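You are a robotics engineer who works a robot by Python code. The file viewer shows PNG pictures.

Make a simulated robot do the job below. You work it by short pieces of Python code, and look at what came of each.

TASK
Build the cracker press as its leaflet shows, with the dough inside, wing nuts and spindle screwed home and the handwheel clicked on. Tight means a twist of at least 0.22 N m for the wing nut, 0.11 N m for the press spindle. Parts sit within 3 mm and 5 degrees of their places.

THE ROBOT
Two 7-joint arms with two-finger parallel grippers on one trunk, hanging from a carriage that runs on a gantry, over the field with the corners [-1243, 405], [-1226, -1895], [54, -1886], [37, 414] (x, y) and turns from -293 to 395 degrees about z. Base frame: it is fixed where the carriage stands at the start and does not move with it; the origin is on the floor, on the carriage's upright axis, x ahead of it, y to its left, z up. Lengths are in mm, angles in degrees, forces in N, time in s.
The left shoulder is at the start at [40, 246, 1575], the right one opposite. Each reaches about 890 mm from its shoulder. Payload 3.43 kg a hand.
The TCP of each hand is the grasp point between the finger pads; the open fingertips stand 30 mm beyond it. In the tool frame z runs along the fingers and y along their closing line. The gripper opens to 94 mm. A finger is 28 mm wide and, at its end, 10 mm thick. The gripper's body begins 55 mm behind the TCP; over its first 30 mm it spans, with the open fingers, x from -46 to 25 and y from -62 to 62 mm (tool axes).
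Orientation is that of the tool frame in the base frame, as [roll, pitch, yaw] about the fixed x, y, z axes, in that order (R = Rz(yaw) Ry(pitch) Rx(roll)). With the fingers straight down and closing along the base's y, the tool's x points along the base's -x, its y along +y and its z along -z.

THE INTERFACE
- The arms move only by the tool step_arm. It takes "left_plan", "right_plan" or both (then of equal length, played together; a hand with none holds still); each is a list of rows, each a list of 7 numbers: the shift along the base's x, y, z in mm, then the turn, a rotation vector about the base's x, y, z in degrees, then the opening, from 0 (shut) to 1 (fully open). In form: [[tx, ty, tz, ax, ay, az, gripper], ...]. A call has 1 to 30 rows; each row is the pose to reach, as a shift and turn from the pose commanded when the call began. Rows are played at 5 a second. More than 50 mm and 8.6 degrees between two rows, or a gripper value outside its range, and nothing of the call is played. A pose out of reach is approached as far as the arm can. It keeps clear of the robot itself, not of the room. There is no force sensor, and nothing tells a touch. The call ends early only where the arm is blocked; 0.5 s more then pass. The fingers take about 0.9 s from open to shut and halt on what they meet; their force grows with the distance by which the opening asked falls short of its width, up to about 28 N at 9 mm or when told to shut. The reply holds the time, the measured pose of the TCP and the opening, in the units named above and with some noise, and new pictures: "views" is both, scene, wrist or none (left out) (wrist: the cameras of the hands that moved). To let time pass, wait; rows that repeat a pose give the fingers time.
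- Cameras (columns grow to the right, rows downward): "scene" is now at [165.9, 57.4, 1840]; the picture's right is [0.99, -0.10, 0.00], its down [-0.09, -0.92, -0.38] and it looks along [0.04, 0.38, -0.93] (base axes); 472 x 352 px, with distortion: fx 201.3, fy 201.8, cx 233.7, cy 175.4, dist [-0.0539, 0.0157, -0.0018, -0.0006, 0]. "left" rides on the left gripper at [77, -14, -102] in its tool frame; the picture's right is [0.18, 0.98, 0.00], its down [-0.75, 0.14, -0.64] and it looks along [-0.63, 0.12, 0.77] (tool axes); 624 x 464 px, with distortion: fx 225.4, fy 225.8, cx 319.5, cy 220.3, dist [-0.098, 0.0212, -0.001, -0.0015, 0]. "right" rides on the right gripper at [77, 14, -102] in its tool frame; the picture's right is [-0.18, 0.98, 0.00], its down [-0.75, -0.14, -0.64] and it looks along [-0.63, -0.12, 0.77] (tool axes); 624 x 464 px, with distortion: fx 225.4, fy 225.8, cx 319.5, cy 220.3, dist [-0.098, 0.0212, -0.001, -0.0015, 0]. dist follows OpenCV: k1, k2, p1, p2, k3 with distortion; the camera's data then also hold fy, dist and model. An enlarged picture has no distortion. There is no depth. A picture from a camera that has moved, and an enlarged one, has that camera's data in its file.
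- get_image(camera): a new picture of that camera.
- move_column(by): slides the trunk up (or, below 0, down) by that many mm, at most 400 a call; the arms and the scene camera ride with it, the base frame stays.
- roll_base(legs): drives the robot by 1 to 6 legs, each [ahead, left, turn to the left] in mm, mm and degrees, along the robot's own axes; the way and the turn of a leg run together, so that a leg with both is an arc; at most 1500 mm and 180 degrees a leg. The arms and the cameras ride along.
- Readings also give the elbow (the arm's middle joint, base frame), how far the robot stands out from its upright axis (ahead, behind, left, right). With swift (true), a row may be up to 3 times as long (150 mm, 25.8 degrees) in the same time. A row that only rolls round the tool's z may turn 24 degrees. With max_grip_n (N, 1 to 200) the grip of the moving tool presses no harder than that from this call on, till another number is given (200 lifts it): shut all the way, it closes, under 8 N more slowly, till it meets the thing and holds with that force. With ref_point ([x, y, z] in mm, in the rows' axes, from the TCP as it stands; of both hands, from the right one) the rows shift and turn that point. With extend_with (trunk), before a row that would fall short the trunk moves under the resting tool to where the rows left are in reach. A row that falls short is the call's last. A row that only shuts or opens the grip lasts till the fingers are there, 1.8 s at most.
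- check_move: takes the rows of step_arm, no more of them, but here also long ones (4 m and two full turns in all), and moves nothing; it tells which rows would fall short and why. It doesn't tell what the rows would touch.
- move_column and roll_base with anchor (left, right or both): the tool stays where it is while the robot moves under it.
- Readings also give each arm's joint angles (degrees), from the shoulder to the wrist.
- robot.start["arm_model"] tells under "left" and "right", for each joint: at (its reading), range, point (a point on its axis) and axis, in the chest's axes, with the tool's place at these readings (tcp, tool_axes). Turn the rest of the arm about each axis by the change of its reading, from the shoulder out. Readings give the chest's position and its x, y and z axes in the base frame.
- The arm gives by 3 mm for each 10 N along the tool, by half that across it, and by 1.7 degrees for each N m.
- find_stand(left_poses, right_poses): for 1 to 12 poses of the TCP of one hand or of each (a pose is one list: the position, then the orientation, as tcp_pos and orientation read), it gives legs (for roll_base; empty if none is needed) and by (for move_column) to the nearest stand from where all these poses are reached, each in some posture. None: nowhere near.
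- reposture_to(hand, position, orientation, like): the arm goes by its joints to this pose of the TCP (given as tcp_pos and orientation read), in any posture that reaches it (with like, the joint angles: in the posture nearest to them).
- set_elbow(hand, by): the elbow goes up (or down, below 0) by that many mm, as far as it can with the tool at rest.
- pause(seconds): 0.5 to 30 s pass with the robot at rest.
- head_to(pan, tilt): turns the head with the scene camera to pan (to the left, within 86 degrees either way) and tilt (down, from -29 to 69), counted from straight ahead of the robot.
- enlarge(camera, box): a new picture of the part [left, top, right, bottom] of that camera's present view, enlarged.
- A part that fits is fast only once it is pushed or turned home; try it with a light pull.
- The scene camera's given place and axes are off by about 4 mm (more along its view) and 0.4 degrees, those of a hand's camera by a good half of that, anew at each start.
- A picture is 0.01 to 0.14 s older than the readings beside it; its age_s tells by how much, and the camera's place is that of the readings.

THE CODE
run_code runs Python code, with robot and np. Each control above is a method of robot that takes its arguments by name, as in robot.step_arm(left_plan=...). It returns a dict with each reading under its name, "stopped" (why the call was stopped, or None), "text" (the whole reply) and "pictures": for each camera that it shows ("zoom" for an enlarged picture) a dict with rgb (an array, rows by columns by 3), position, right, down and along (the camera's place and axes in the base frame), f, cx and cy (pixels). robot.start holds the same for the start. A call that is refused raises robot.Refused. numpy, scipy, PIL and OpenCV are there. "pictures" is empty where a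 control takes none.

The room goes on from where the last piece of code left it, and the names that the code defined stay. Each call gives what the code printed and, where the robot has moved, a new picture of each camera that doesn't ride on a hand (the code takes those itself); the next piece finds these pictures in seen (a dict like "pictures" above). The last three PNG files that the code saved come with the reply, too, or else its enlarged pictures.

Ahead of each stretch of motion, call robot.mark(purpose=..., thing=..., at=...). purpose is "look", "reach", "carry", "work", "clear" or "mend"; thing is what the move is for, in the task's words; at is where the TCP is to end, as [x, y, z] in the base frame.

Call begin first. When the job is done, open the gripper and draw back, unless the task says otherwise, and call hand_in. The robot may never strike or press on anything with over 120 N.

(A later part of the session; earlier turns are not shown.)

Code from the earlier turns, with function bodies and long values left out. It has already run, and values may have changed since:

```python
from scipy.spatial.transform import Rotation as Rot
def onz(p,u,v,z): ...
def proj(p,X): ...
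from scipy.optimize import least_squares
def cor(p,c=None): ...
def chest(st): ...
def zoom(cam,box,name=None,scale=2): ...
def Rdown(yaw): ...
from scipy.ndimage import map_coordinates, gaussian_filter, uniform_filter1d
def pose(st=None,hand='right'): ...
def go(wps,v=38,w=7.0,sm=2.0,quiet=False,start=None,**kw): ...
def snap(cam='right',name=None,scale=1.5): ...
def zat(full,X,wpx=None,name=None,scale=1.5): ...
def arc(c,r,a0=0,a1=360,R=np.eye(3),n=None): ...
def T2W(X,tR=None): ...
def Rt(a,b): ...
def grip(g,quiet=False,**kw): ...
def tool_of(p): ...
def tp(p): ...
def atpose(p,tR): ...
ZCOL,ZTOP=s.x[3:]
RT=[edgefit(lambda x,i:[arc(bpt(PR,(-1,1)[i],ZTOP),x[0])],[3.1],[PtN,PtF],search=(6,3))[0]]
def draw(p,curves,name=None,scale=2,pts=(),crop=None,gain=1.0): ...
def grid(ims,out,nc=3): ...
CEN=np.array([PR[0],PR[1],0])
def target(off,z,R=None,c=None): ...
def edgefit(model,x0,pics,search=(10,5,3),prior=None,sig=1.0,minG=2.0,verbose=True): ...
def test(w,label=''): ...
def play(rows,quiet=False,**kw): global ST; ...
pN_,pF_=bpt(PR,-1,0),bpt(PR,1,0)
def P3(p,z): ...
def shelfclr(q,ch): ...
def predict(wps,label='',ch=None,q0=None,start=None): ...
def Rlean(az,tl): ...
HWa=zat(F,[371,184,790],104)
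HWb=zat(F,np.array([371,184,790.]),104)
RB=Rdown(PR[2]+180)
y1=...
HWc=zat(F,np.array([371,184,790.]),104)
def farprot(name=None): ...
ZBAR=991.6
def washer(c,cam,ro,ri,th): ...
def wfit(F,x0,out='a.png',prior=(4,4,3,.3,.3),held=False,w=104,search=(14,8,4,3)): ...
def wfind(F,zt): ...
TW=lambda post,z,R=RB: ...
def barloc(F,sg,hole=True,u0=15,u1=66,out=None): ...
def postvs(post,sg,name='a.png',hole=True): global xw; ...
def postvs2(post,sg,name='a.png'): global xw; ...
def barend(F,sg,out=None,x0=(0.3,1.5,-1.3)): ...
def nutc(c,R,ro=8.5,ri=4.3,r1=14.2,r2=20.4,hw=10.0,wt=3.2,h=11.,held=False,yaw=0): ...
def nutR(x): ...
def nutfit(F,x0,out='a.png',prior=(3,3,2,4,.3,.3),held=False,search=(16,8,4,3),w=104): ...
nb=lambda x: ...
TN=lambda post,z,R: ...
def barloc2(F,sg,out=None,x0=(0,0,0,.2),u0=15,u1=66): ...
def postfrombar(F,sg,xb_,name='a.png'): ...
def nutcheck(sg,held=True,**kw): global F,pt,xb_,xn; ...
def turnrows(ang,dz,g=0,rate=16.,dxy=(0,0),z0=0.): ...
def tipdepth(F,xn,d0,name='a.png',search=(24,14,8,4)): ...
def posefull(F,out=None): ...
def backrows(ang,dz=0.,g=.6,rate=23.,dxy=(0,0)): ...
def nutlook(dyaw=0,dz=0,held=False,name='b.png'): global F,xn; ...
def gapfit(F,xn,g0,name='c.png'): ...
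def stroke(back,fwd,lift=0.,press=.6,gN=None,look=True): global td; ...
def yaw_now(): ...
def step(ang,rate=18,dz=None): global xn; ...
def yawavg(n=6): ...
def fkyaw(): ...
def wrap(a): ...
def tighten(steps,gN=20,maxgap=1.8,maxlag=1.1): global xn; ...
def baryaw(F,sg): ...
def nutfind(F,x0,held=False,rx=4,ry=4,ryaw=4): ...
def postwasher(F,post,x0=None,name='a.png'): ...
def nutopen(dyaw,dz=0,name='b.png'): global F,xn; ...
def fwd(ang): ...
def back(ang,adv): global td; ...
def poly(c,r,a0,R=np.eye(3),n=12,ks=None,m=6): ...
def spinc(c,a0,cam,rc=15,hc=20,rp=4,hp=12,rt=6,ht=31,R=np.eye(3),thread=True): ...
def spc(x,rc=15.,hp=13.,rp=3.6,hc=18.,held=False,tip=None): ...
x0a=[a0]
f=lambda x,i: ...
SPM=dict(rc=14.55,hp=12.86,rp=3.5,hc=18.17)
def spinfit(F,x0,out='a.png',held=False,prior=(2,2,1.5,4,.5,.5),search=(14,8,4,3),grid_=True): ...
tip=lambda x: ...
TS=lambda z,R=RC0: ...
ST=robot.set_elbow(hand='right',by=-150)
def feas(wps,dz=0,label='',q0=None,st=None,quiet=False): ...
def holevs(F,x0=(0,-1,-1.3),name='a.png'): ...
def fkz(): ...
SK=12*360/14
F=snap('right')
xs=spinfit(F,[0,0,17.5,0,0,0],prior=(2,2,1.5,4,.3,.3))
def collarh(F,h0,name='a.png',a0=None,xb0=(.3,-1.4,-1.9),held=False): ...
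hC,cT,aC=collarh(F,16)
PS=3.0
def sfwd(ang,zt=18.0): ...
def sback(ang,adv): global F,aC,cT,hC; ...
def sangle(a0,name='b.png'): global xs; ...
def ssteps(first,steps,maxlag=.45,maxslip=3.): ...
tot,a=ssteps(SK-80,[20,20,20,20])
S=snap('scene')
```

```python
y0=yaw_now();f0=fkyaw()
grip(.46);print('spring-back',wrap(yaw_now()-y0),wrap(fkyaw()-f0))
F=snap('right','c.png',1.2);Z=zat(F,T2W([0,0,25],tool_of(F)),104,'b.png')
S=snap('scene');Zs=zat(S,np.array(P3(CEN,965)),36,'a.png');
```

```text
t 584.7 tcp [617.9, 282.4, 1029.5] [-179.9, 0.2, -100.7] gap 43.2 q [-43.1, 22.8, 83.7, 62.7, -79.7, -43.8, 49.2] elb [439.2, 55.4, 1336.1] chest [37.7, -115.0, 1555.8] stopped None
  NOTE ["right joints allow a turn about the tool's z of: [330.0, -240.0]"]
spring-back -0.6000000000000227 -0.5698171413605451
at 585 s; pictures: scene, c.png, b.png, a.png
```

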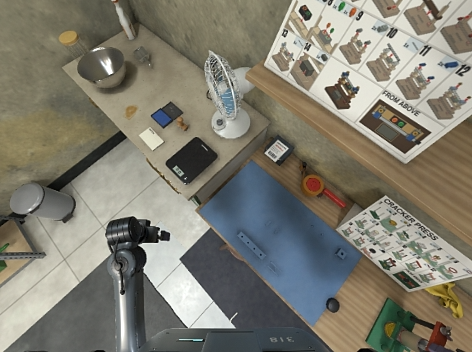

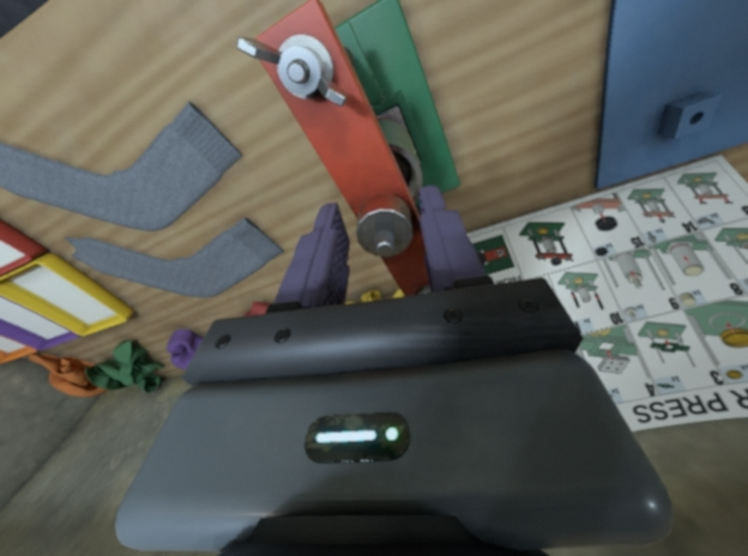

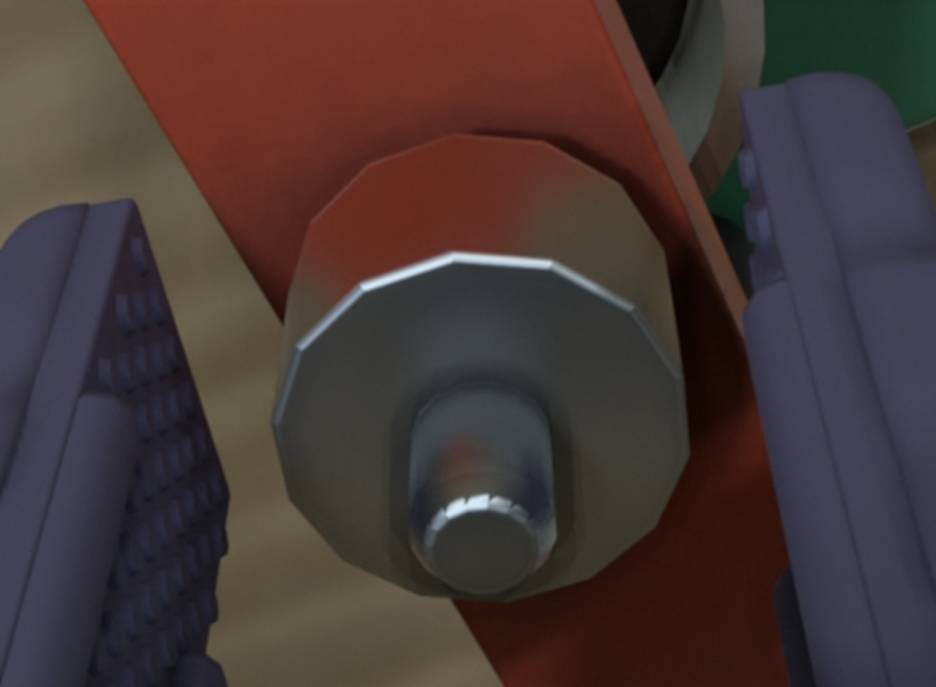

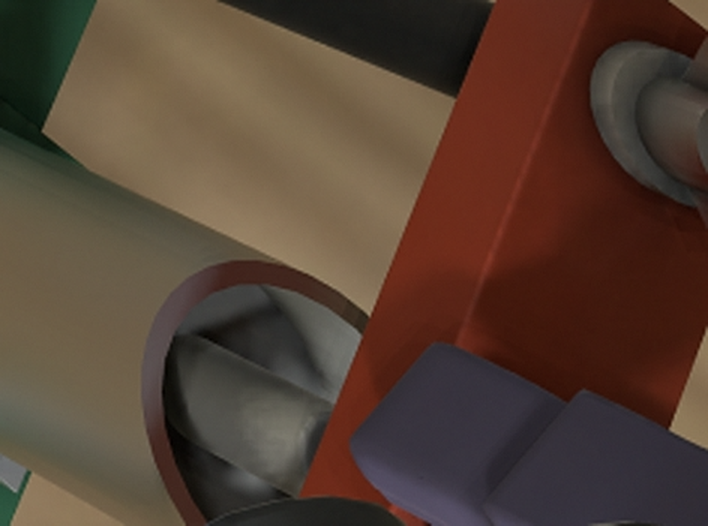

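```python
def collarh2(F,h0,post,wing,tiph,name='a.png',zoff=-1.5):
    t,R=tool_of(F);Zn=zat(F,np.array(P3(post,1000)),104)
    def g(x,i):
        c=np.array([post[0]+x[0],post[1]+x[1],ZTOP-tiph+x[2]])
        return [arc(c,8.4,a,a+100,n=20) for a in (wing+40,wing+220)]+[arc(c+[0,0,tiph],RT[0],n=20)]
    im=gaussian_filter(np.asarray(Zn['rgb'],float),(1.5,1.5,0));G=np.sqrt(sum(np.gradient(im[...,k],axis=ax)**2 for k in range(3) for ax in (0,1)));best=None
    for dx in np.arange(-4,4.1,.3):
        for dy in np.arange(-4,4.1,.3):
            x=np.array([dx,dy,zoff]);uv=proj(cor(Zn),np.vstack(g(x,0)));s=np.minimum(map_coordinates(G,[uv[:,1],uv[:,0]],order=1),5).mean()
            if best is None or s>best[0]: best=(s,x)
    x=edgefit(g,best[1],[Zn],search=(6,4,3),prior=[2,2,.05],minG=.3,verbose=False)
    hole=np.array([CEN[0]+x[0]+.1,CEN[1]+x[1]+.25,ZBAR+x[2]]);Z=tp(zat(F,hole+[0,0,h0+12],104))
    def f(y,i):
        c=R.T@(hole+[0,0,y[0]+18.17]-t);return spc([c[0],c[1]+y[1],c[2],y[2],0,0],**{**SPM,'rc':14.65})[:-1]
    im=gaussian_filter(np.asarray(Z['rgb'],float),(1.5,1.5,0));G=np.sqrt(sum(np.gradient(im[...,k],axis=ax)**2 for k in range(3) for ax in (0,1)));best=None;x0a[0]=0
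    for h in np.arange(h0-5,h0+5.1,.4):
        for dy in np.arange(-1,1.1,.33):
            for da in np.arange(-12,13,3):
                y=np.array([h,dy,da]);uv=proj(cor(Z),np.vstack(f(y,0)));s=np.minimum(map_coordinates(G,[uv[:,1],uv[:,0]],order=1),8).mean()
                if best is None or s>best[0]: best=(s,y)
    y=edgefit(f,best[1],[Z],search=(5,4,3),prior=[2,.5,3],minG=.4,verbose=False)
    grid([draw(Z,f(y,0),None,.9,gain=1.3),draw(Zn,g(x,0),None,.9,gain=1.3)],name,2)
    c=R.T@(hole+[0,0,y[0]+18.17]-t)+[0,y[1],0];print('collar over bar',round(y[0],2),'angle',round(y[2],1),'in tool',c.round(2),'post off',x.round(2));return y[0],c,y[2]
hC,cT,aC=collarh2(F,3,pN_,129,5.1)
L1_=zoom('right',[470,150,574,227]);L2_=zoom('right',[400,170,504,247]);grid([draw(p,[],None,1.1,gain=1.3).rotate(180) for p in (L1_,L2_)],'b.png',2)
zoom('scene',[395,255,455,300],'c.png',1.6);
```

```text
collar over bar 7.5 angle 3.2 in tool [-2.42  0.69 15.84] post off [-0.19  1.85 -1.47]
at 585 s; pictures: a.png, b.png, c.png
```

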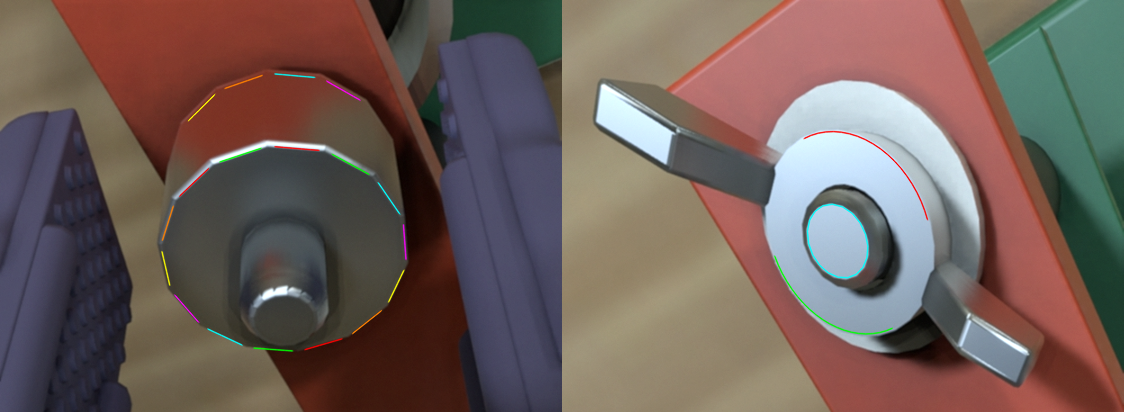

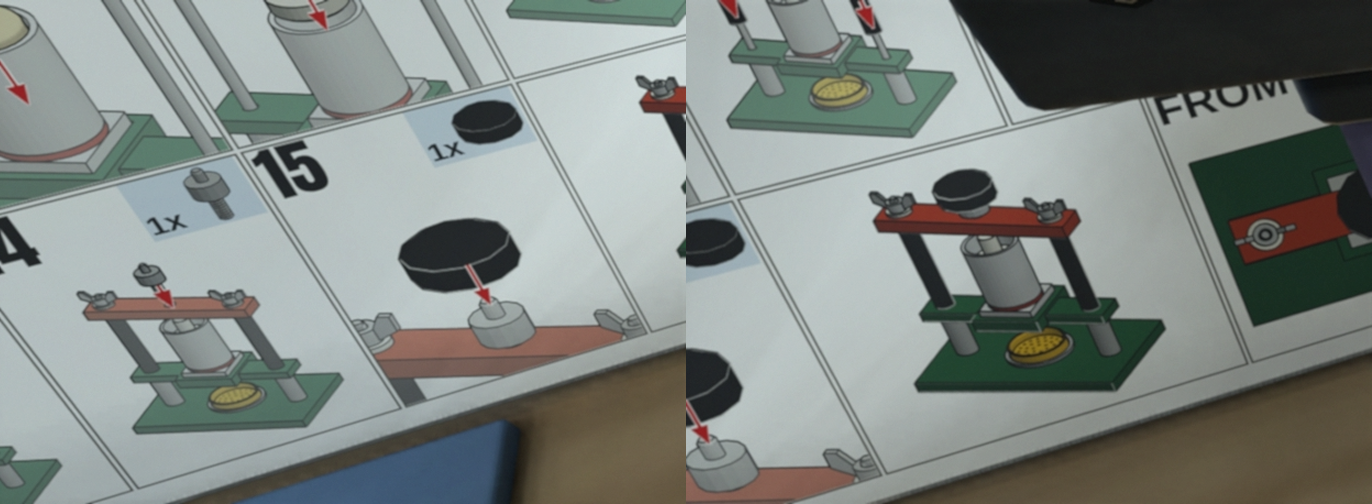

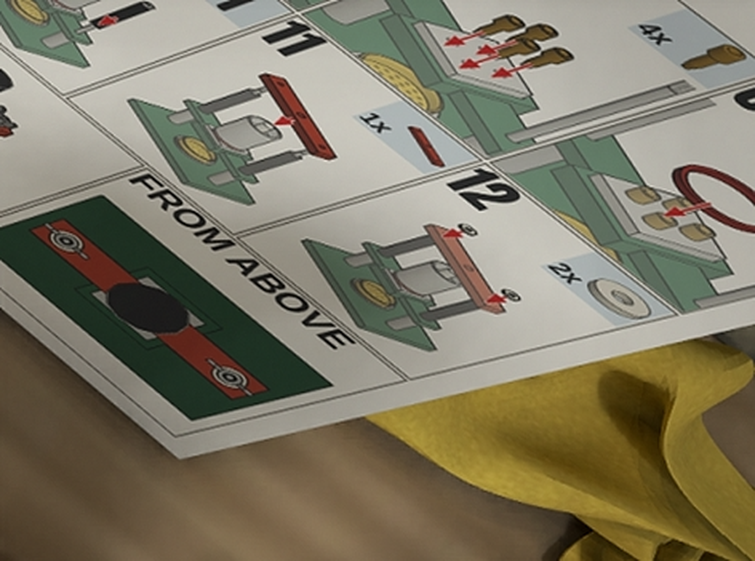

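```python
L3_=zoom('right',[487,160,535,196]);draw(L3_,[],None,1.8,gain=1.4).rotate(180).save('a.png')
L4_=zoom('right',[432,200,480,236]);draw(L4_,[],None,1.8,gain=1.4).rotate(180).save('b.png')
```

```text
at 585 s; pictures: a.png, b.png
```

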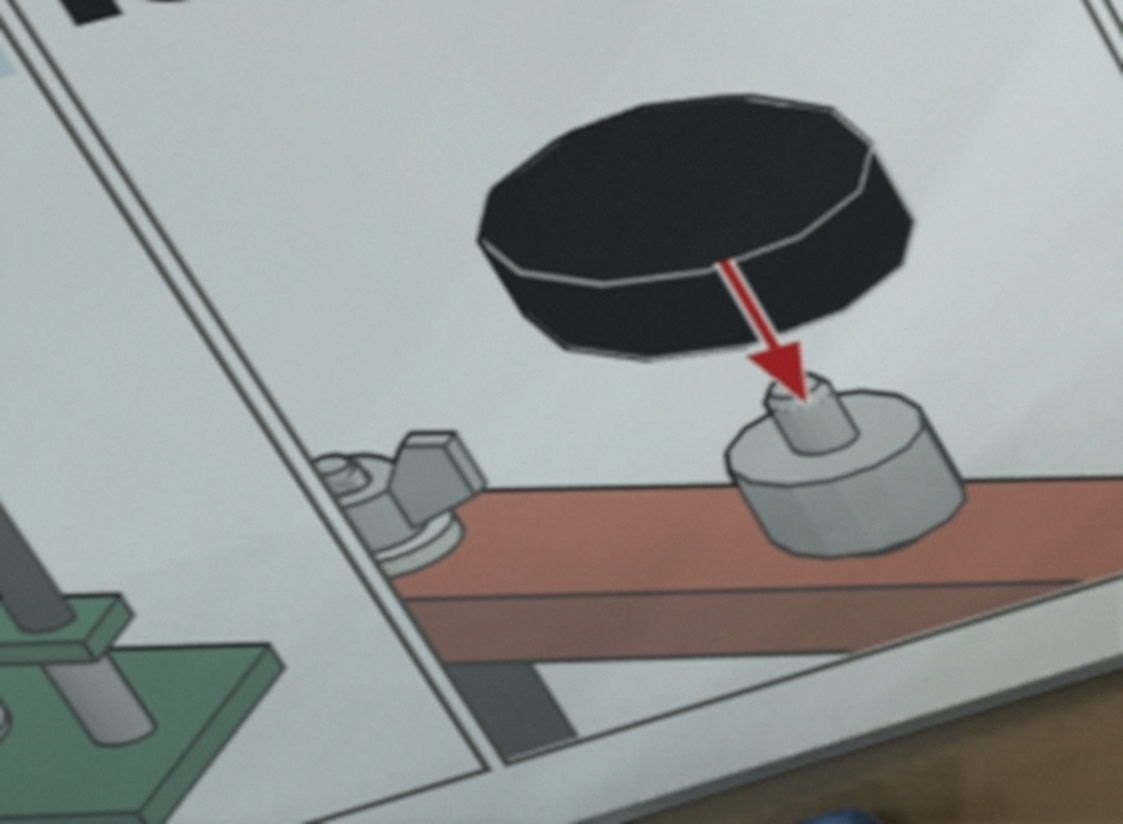

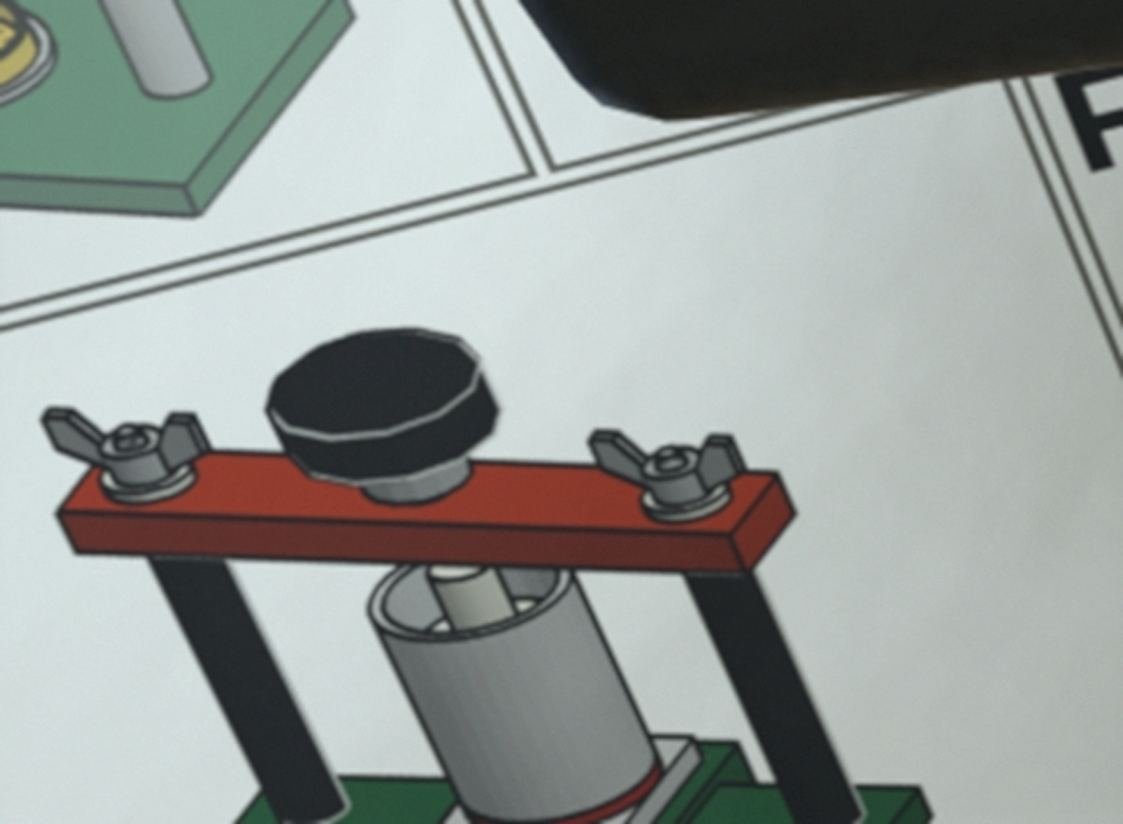

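```python
d=tool_of(F)[1]@[-2.1,.5,0]+[0,0,.8];play([[*d,0,0,-3.2,.42],[*d,0,0,-3.2,.42]],quiet=True)
F=snap('right');h1,cT,a1=collarh2(F,6,pN_,129,5.1,None);y0=yaw_now();f0=fkyaw()
grip(0,quiet=True);print('closed',ST['right_finger_gap'],wrap(yaw_now()-y0),wrap(fkyaw()-f0))
play([[0,0,0,0,0,-4,0],[0,0,0,0,0,-8,0],[0,0,0,0,0,-11,0]],quiet=True);print('lag',wrap(yaw_now()-y0+11),wrap(fkyaw()-f0+11),ST['right_finger_gap'],ST['right_tcp_pos']);a=sangle(-4.);print(a)
y1=yaw_now();f1=fkyaw()
robot.mark(purpose='clear',thing='press spindle',at=[618.,283.,1070.])
grip(.46,quiet=True);print('spring-back',wrap(yaw_now()-y1),wrap(fkyaw()-f1),ST['right_tcp_pos'])
F=snap('right');h2,cT,a2=collarh2(F,6,pN_,129,5.1);print('spindle turned',wrap(y0-yaw_now())+a2-a1)
```

```text
Traceback (most recent call last):
  File "code257", line 3, in <module>
    F=snap('right');h1,cT,a1=collarh2(F,6,pN_,129,5.1,None);y0=yaw_now();f0=fkyaw()
                             ~~~~~~~~^^^^^^^^^^^^^^^^^^^^^^
  File "code255", line 23, in collarh2
    grid([draw(Z,f(y,0),None,.9,gain=1.3),draw(Zn,g(x,0),None,.9,gain=1.3)],name,2)
    ~~~~^^^^^^^^^^^^^^^^^^^^^^^^^^^^^^^^^^^^^^^^^^^^^^^^^^^^^^^^^^^^^^^^^^^^^^^^^^^
  File "code38", line 17, in grid
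    o.save(out)
    ~~~~~~^^^^^
ValueError: unknown file extension:
at 586 s; pictures: scene, 1374_zoom.png, 1375_zoom.png
```

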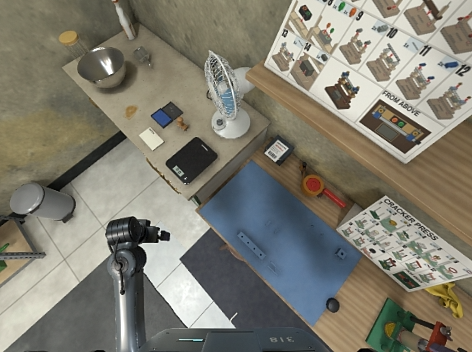

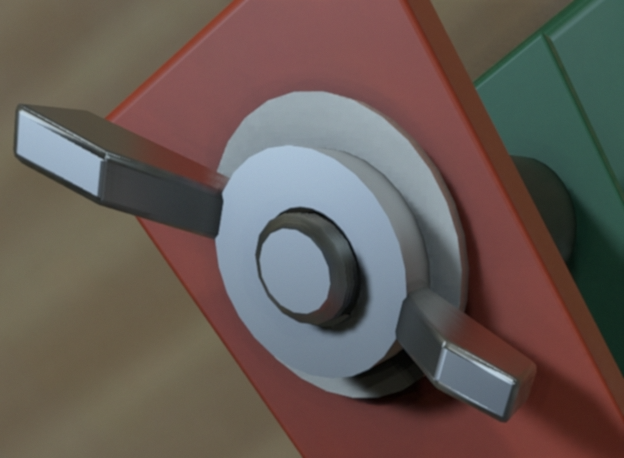

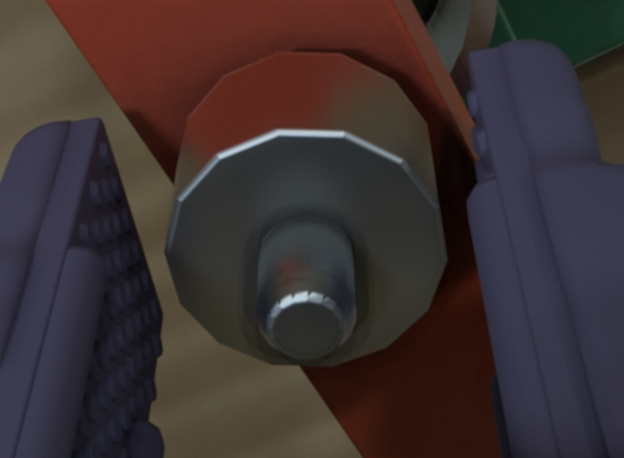

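```python
F=snap('right');h1,cT,a1=collarh2(F,6,pN_,129,5.1,'c.png');y0=yaw_now();f0=fkyaw()
grip(0,quiet=True);print('closed',ST['right_finger_gap'],wrap(yaw_now()-y0),wrap(fkyaw()-f0))
play([[0,0,0,0,0,-4,0],[0,0,0,0,0,-8,0],[0,0,0,0,0,-11,0]],quiet=True);print('lag',wrap(yaw_now()-y0+11),wrap(fkyaw()-f0+11),ST['right_finger_gap'],ST['right_tcp_pos']);a=sangle(-4.);print(a)
y1=yaw_now();f1=fkyaw()
robot.mark(purpose='clear',thing='press spindle',at=[618.,283.,1070.])
grip(.46,quiet=True);print('spring-back',wrap(yaw_now()-y1),wrap(fkyaw()-f1),ST['right_tcp_pos'])
F=snap('right');h2,cT,a2=collarh2(F,6,pN_,129,5.1);print('spindle turned',wrap(y0-yaw_now())+a2-a1)
```

```text
collar over bar 5.18 angle -0.3 in tool [ 0.66  0.35 16.09] post off [ 0.9   1.59 -1.48]
closed 29.1 0.09999999999999432 0.17792666677058833
lag 1.0 0.9050733860358378 29.2 [619.0, 286.6, 1030.0]
[  0.67  -0.01  16.07 -10.62]
spring-back -0.5999999999999943 -0.5895948733951286 [619.2, 286.2, 1029.5]
collar over bar 6.89 angle 14.7 in tool [ 1.67  0.76 15.72] post off [ 1.34  1.31 -1.47]
spindle turned 25.60855539224055
at 588 s; pictures: scene, c.png, b.png, a.png
```

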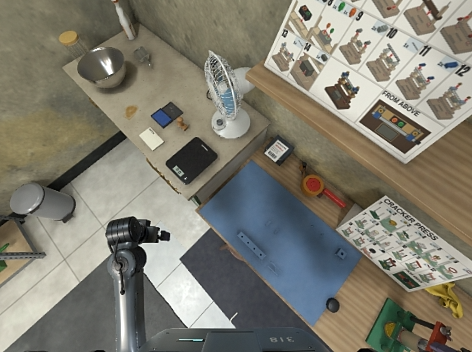

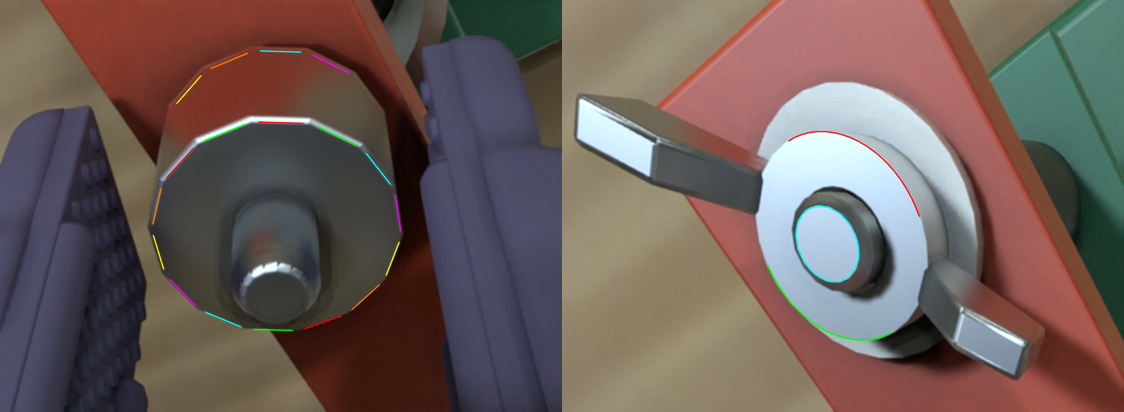

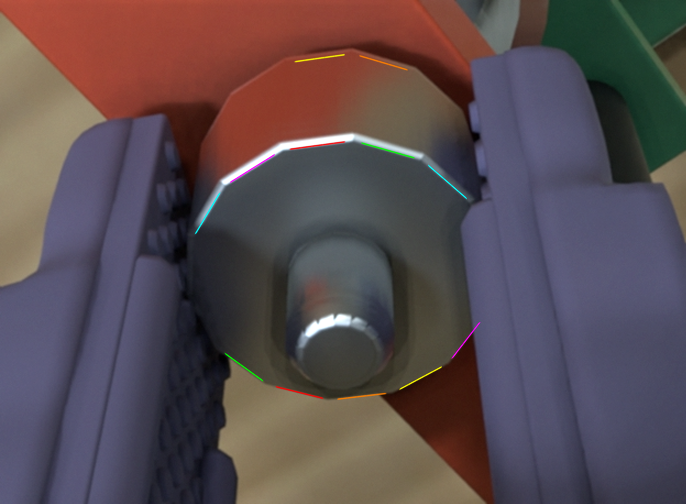

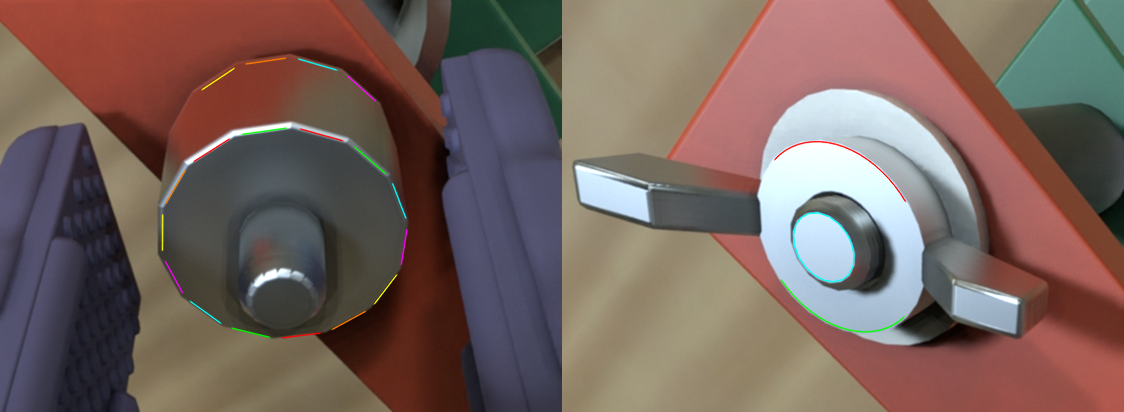

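```python
S=snap('scene');HWs=zat(S,np.array([371,184,792.]),40)
grid([draw(p,[],None,1.0,gain=2.2) for p in (HWa,HWb,HWc,HWs)],'a.png',2)
```

```text
at 588 s; pictures: a.png
```

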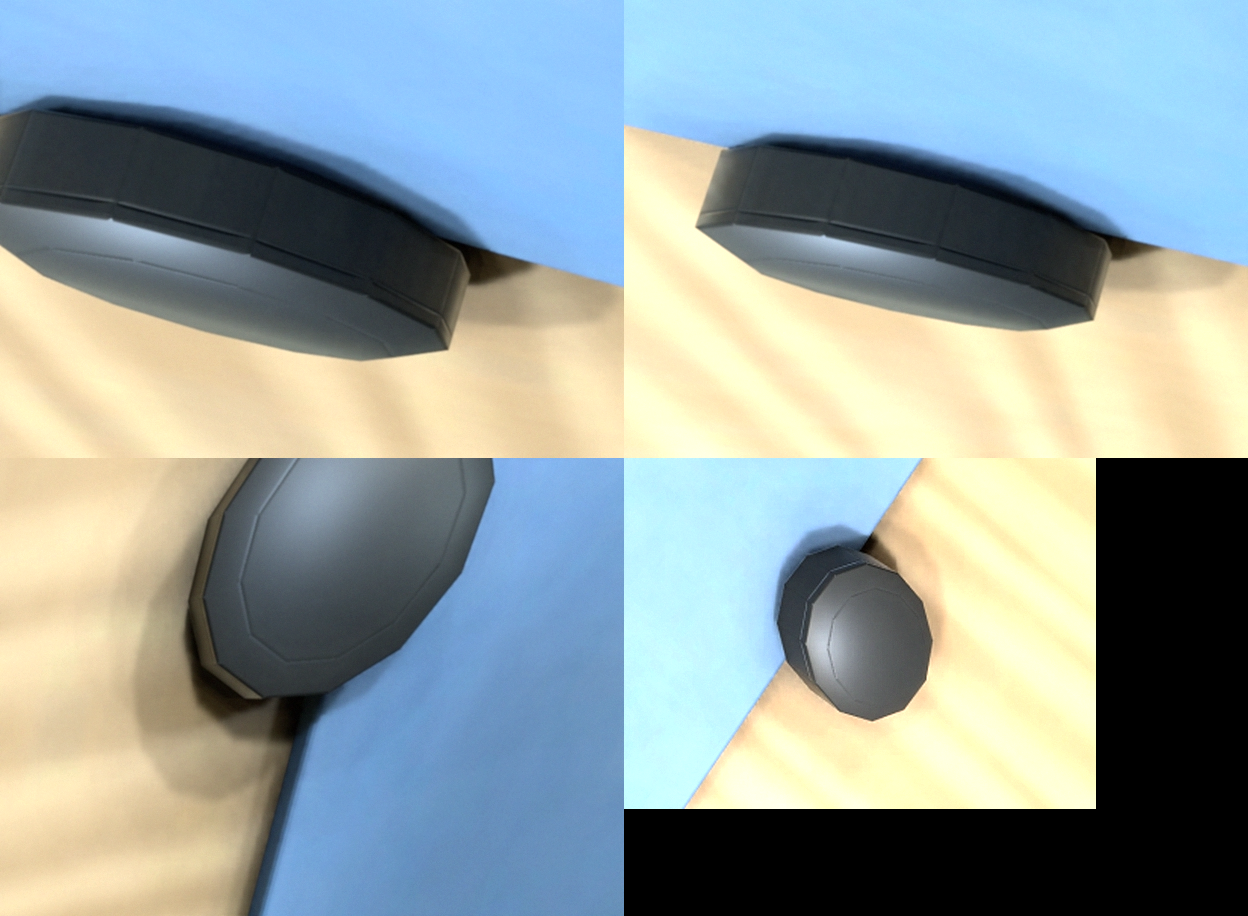

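```python
HO=[(HWb,[(73,227),(111,224),(200,236),(316,258),(419,285),(469,321),(411,331),(138,276)],[(141,143),(219,159),(334,185),(439,218),(484,239)]),
    (HWc,[(225,53),(203,139),(218,205),(268,240),(333,233),(403,190),(463,114),(495,24)],[(207,62),(187,146),(201,208)]),
    (HWs,[(270,114),(298,143),(308,183),(302,224),(279,253),(248,262),(216,254),(209,117),(241,105)],[(213,87),(181,98),(160,128),(153,165),(162,204)])]
def hwR(a,b): return Rot.from_rotvec(np.radians([a,b,0])).as_matrix()
def hwv(x,z): 
    an=np.radians(x[5]+30*np.arange(12));return np.stack([x[6]*np.cos(an),x[6]*np.sin(an),np.full(12,z)],1)@hwR(x[3],x[4]).T+x[:3]
def hres(x):
    o=[]
    for i,(p,T_,B_) in enumerate(HO):
        for pts,z in ((T_,0),(B_,-x[7])):
            uv=proj(cor(p),hwv(x,z)+x[8+3*i:11+3*i])
            for q_ in pts: dd=uv-q_;o+=list(dd[np.argmin((dd**2).sum(1))])
    return np.r_[o,x[8:14]/.4,x[14:17]/1.2]
rs=[least_squares(hres,np.r_[374,184,798,0,15,a0,26,14,np.zeros(9)],loss='soft_l1',f_scale=2) for a0 in (0,8,16,24)];r=min(rs,key=lambda r:r.cost);XH=r.x;print(r.cost,XH.round(1),np.abs(r.fun).max())
nH=hwR(XH[3],XH[4])[:,2];print(nH,np.degrees(np.arccos(nH[2])),np.degrees(np.arctan2(nH[1],nH[0])),'lowest',hwv(XH,-XH[7])[:,2].min())
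grid([draw(p,[np.vstack([hwv(XH,z),hwv(XH,z)[:1]])+XH[8+3*i:11+3*i] for z in (0,-XH[7])],None,.8,gain=2) for i,(p,_,_) in enumerate(HO)],'a.png',3)
```

```text
218.15012428570546 [372.2 185.2 803.4   0.3  12.8  12.1  28.8  17.9  -0.    0.2   0.1   0.1  -0.1   0.   -0.8  -1.2  -1.1] 33.83040489129962
[ 0.22 -0.01  0.97] 12.840023285032448 -1.508599863676309 lowest 779.6545509507871
at 588 s; pictures: a.png
```

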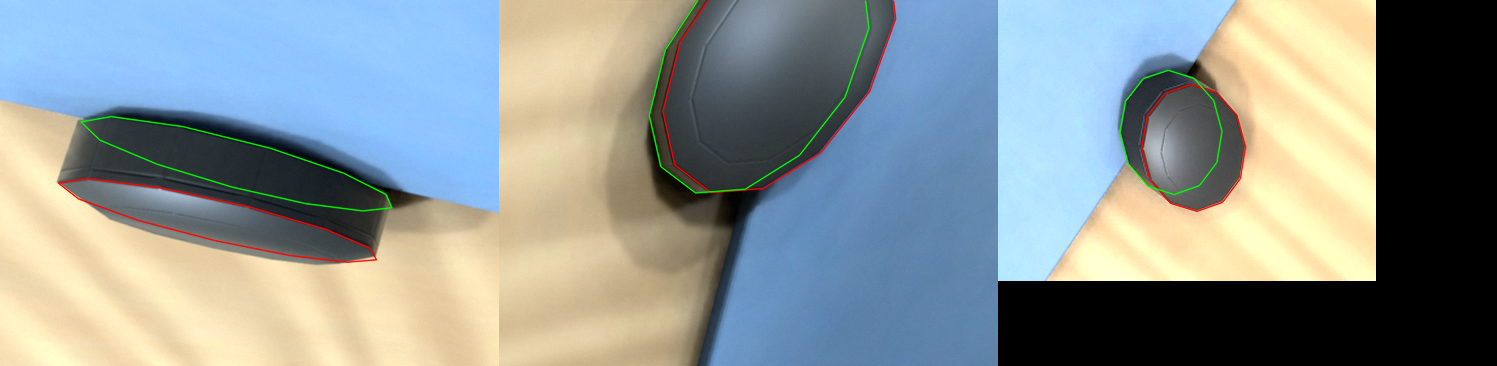

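```python
HC=XH[:3].copy();Rw=hwR(XH[3],XH[4]);RH=Rw@Rdown(XH[5]-15);print(RH[:,2],nH)
ZW=17.8;GH=HC-RH@[0,0,ZW];t,R=pose()
w=[(t+[0,0,36],None,.5,12),(t+[-25,-6,38],None,.55,14),((500,240,1020),Rdown(280),.7),(GH-RH@[0,0,95],Rw@Rdown(335),.76),(GH-RH@[0,0,38],RH,.76,16)]
q1=feas(w+[(GH,RH,.76)],label='to wheel');predict(w);test(w)
TW_=np.array(P3(CEN,1015.3+13+6+ZW+17.9))
wb=[(GH-RH@[0,0,40],RH,0,14),((450,220,960),Rdown(325),0),(TW_+[-75,-10,0],Rdown(285),0),(TW_+[-40,-3,0],RB,0,14),(TW_,RB,0,14)]
feas(wb,label='back',q0=q1,st=(GH,RH));
```

```text
[-0.22  0.01 -0.97] [ 0.22 -0.01  0.97]
to wheel worst IK err 0.0 j1/j5 margin 10.0 end [-45.  15.  27.  67. -41. -14. -35.] shelf (76, 'j5') max q2 25.0 j7 -35.0 79.0
 end q [-48.  10.  38.  75. -49. -21. -38.] | shelf (84, 'j5') q [-49.  23.  82.  71. -84. -39.  75.] | min [-52.   4.  38.  62. -84. -44. -38.] max [-43.  24.  85.  93. -49. -21.  76.]
 24 every row is in reach
back worst IK err 0.0 j1/j5 margin 6.5 end [-59.  27.  72.  72. -78. -24.  51.] shelf (69, 'j5') max q2 27.0 j7 -35.0 56.0
at 588 s; pictures: scene
```

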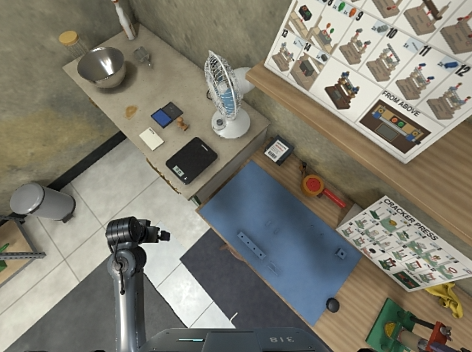

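```python
robot.mark(purpose='reach',thing='handwheel',at=[float(v) for v in GH])
go(w,v=34,sm=1.6);print(shelfclr(ST['right_joint angles'],chest(ST)))
F=snap('right','b.png',1.2)
def hwc(x,R0=28.8,h=17.9,held=False):
    R=Rt(x[4],x[5]);c=np.array(x[:3]);O=np.zeros(3);mid=lambda k:wrap(x0a[0]+(k+.5)*30)
    top=[k for k in range(12) if (abs(mid(k))>70 if not held else abs(mid(k))>135)];bot=[k for k in range(12) if abs(mid(k)-5)<(70 if not held else 45)];fr=[k for k in range(12) if abs(mid(k))<50]
    return [k@R.T+c for k in poly(O,R0,x[3],ks=top,m=10)+poly(O+[0,0,h],R0,x[3],ks=bot,m=10)+poly(O,R0,x[3],ks=fr,m=10)]
P_=tp(zat(F,T2W([0,0,60],tool_of(F)),150));t,R=tool_of(F);c=R.T@(HC-t);x0a[0]=15
xh_=edgefit(lambda x,i:hwc(x),[*c,15,0,0],[P_],search=(16,10,6,3),prior=[3,3,2,4,2,2],minG=.4);draw(P_,hwc(xh_),'a.png',1.5,gain=2);print(c,T2W(xh_[:3],(t,R)))
```

```text
t 593.4 tcp [384.2, 185.1, 859.5] [179.7, 13.2, -3.0] gap 71.0 q [-49.8, 12.5, 33.4, 76.1, -46.1, -18.0, -33.6] elb [413.7, -15.9, 1324.6] chest [37.6, -115.0, 1555.5] stopped None
  NOTE ["right joints allow a turn about the tool's z of: [360.0, -200.0]"]
(267, 'up')
fit [ 0.43  1.11 58.33 15.03 -0.17 -1.69] n 150 med px 0.23
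[ 1.13  0.65 57.03] [371.19 184.78 802.24]
at 593 s; pictures: scene, b.png, a.png
```

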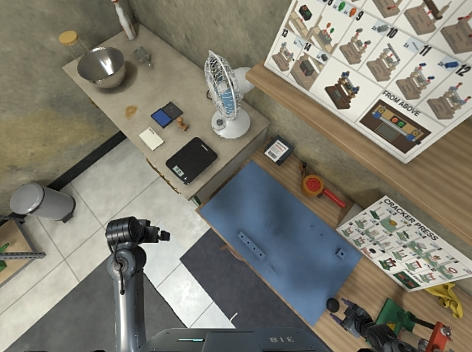

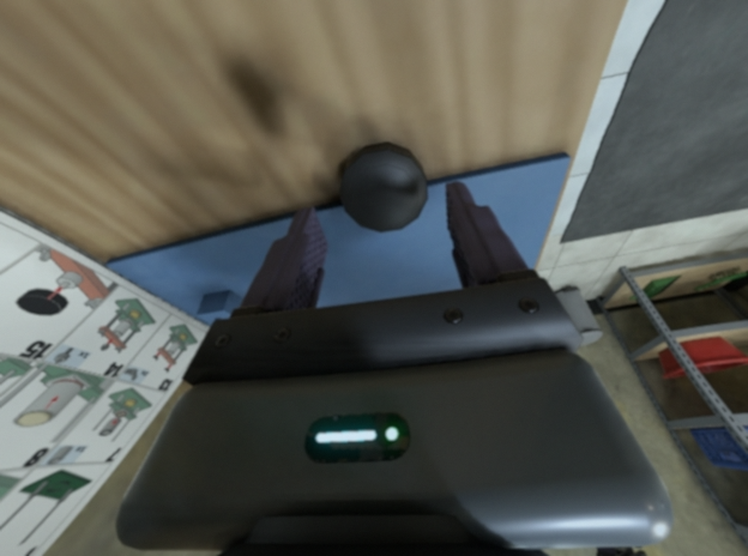

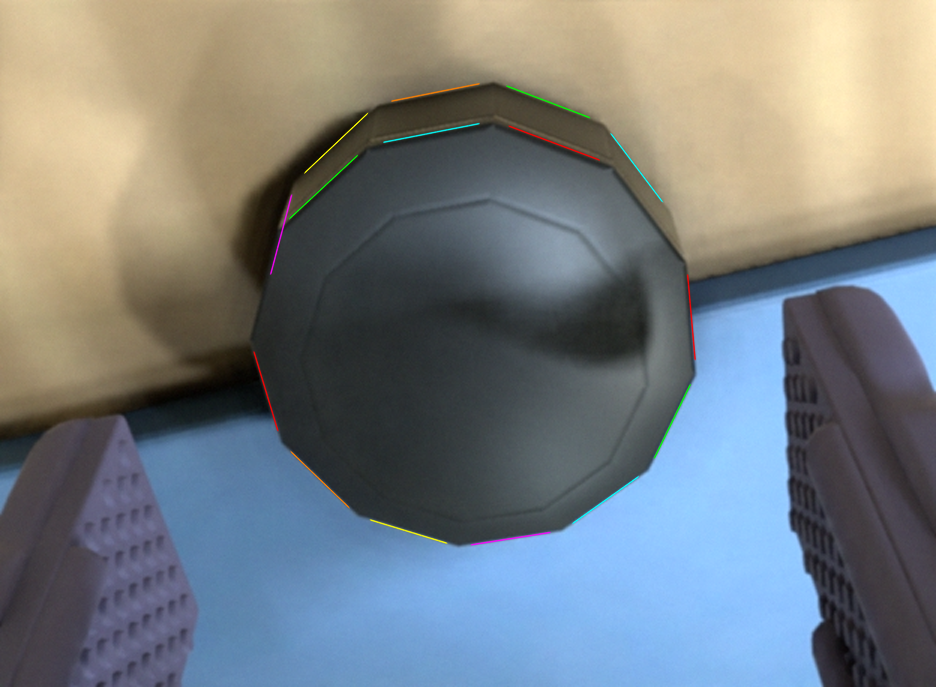

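```python
P1_=P_; x1_=xh_.copy()
print([onz(cor(atpose(P_,(t,R))),u/1.5,v/1.5,786).round(1) for u,v in ((800,280),(100,452))])
Rn=R@Rt(0,-1.1);c=T2W(xh_[:3],(t,R));G=c-Rn@[0,-.2,ZW]
go([(G,Rn,.76)],v=12,sm=1.2,start=(t,R))
F=snap('right');P_=tp(zat(F,T2W([0,0,22],tool_of(F)),190))
xh_=edgefit(lambda x,i:hwc(x),[0,-.2,ZW,15,0,-.5],[P_],search=(16,10,6,3),prior=[3,3,2,4,2,2],minG=.4);draw(P_,hwc(xh_),'a.png',1.5,gain=2);print(T2W(xh_[:3],tool_of(F)))
```

```text
[array([359. , 140.5, 786. ]), array([355.9, 246. , 786. ])]
t 594.7 tcp [375.2, 181.4, 819.2] [179.6, 13.9, -3.1] gap 71.0 q [-44.0, 13.7, 29.9, 65.6, -42.7, -14.5, -38.0] elb [395.8, 6.3, 1305.6] chest [37.6, -115.2, 1555.5] stopped None
  NOTE ["right joints allow a turn about the tool's z of: [360.0, -240.0]"]
fit [-0.5  -2.54 17.4  14.51 -1.26  0.91] n 150 med px 0.31
[369.67 184.15 802.52]
at 595 s; pictures: scene, a.png
```

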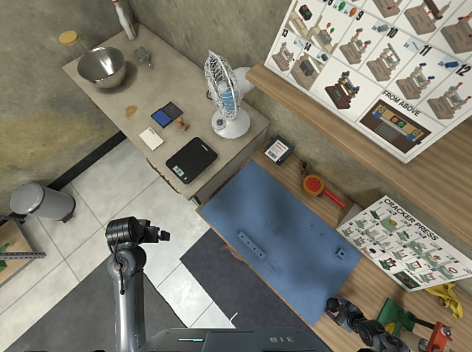

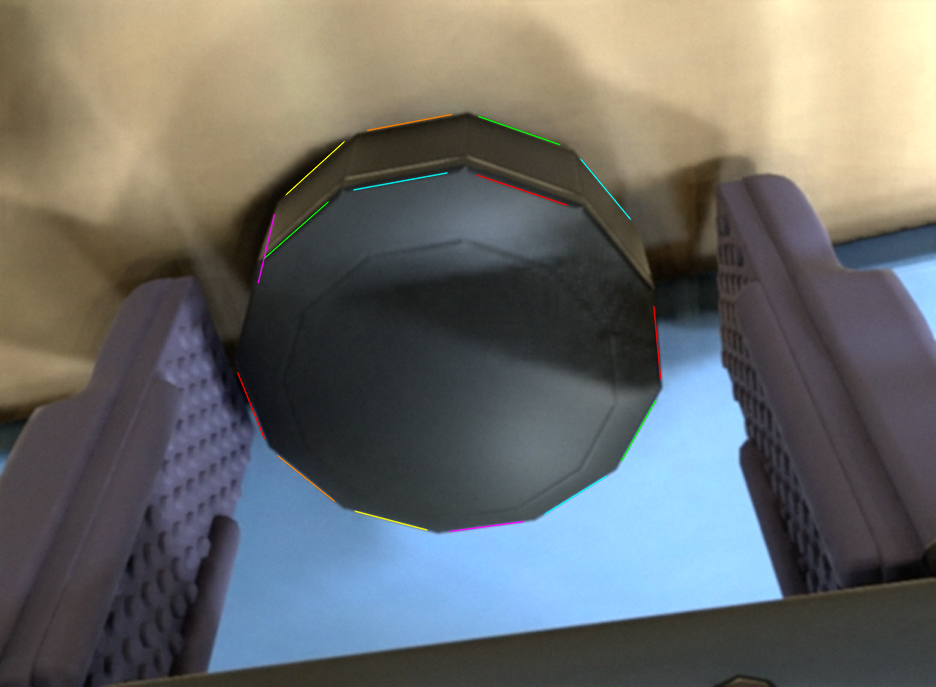

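```python
t,R=tool_of(F);d=R@[-.3,-1.9,0];rv=R@[0,1.0,0]
play([[*d,*rv,.7],[*d,*rv,0]],max_grip_n=200)
def hwfit(F,x0,prior=(1.5,1.5,1,3,1,1),name='a.png',search=(10,6,3)):
    P_=tp(zat(F,T2W([0,0,22],tool_of(F)),190));x0a[0]=15
    x=edgefit(lambda x,i:hwc(x,held=True),x0,[P_],search=search,prior=prior,minG=.4)
    if name: draw(P_,hwc(x,held=True),name,1.4,gain=2)
    return x
F=snap('right');xh_=hwfit(F,[0,-.2,17.5,15,0,0],search=(16,10,6,3));print(T2W(xh_[:3],tool_of(F)),tool_of(F)[1]@Rt(xh_[4],xh_[5])[:,2])
```

```text
t 595.9 tcp [376.5, 184.4, 819.5] [179.9, 13.2, -3.0] gap 56.8 q [-44.0, 13.6, 29.7, 66.0, -41.8, -15.3, -37.9] elb [396.5, 7.2, 1303.6] chest [37.6, -115.1, 1555.5] stopped None
  NOTE ["right joints allow a turn about the tool's z of: [360.0, -240.0]"]
fit [-0.27 -0.55 16.77 14.36 -1.8  -0.14] n 90 med px 0.31
[370.18 183.42 802.16] [-0.23 -0.02 -0.97]
at 596 s; pictures: scene, a.png
```

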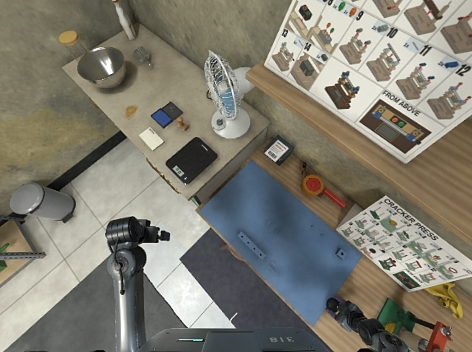

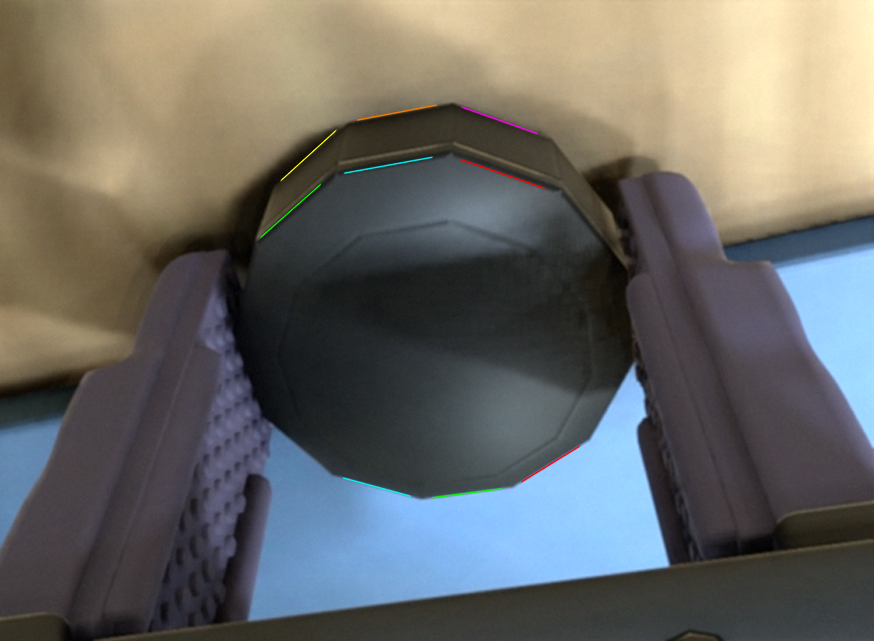

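```python
xh_=np.array([-.3,-.3,17.0,14.4,0,0]);HB=xh_[:3]+[0,0,17.9];ZPIN=ZBAR+5.5+18.2+12.9;R4=Rdown(4)
t,R=pose();TWh=lambda z:target(HB,z,R4,CEN)
w=[(t-R@[0,0,38],R,0,14),((440,225,965),Rlean(0,5),0),(TWh(ZPIN+4)+[-85,-15,-6],R4,0),(TWh(ZPIN+6)+[-42,-3,0],R4,0,14)]
feas(w+[(TWh(ZPIN+6),R4,0),(TWh(ZPIN-16),R4,0)]);predict(w);test(w)
```

```text
worst IK err 0.0 j1/j5 margin 9.0 end [-61.  29.  65.  70. -71. -20. -39.] shelf (68, 'j5') max q2 29.0 j7 -39.0 -21.0
 end q [-66.  26.  64.  84. -72. -20. -28.] | shelf (68, 'j5') q [-66.  26.  64.  84. -72. -20. -28.] | min [-66.  13.  30.  67. -72. -24. -38.] max [-45.  26.  64.  95. -42. -16. -20.]
 16 every row is in reach
at 596 s; pictures: scene
```

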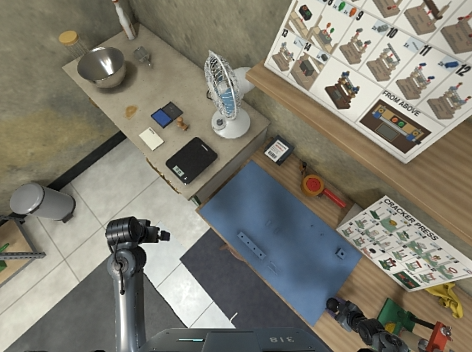

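```python
robot.mark(purpose='carry',thing='handwheel',at=[float(v) for v in TWh(ZPIN-12.9)])
go(w,v=28,sm=1.6);print(shelfclr(ST['right_joint angles'],chest(ST)))
F=snap('right','b.png',1.3);xh2=hwfit(F,xh_,prior=(1,1,.3,2,.3,1));Zp=zat(F,np.array(P3(CEN,1020)),104,'c.png',1.3)
```

```text
t 599.8 tcp [575.0, 281.0, 1070.0] [179.8, -0.4, 4.0] gap 56.8 q [-64.3, 25.0, 65.0, 84.0, -74.2, -22.1, -28.1] elb [488.7, 21.5, 1414.6] chest [37.6, -115.1, 1555.9] stopped None
  NOTE ["right joints allow a turn about the tool's z of: [200.0, -140.0]"]
(67, 'j5')
fit [-0.47 -0.23 16.86 15.3  -0.61  0.24] n 90 med px 0.24
at 600 s; pictures: scene, b.png, a.png, c.png
```

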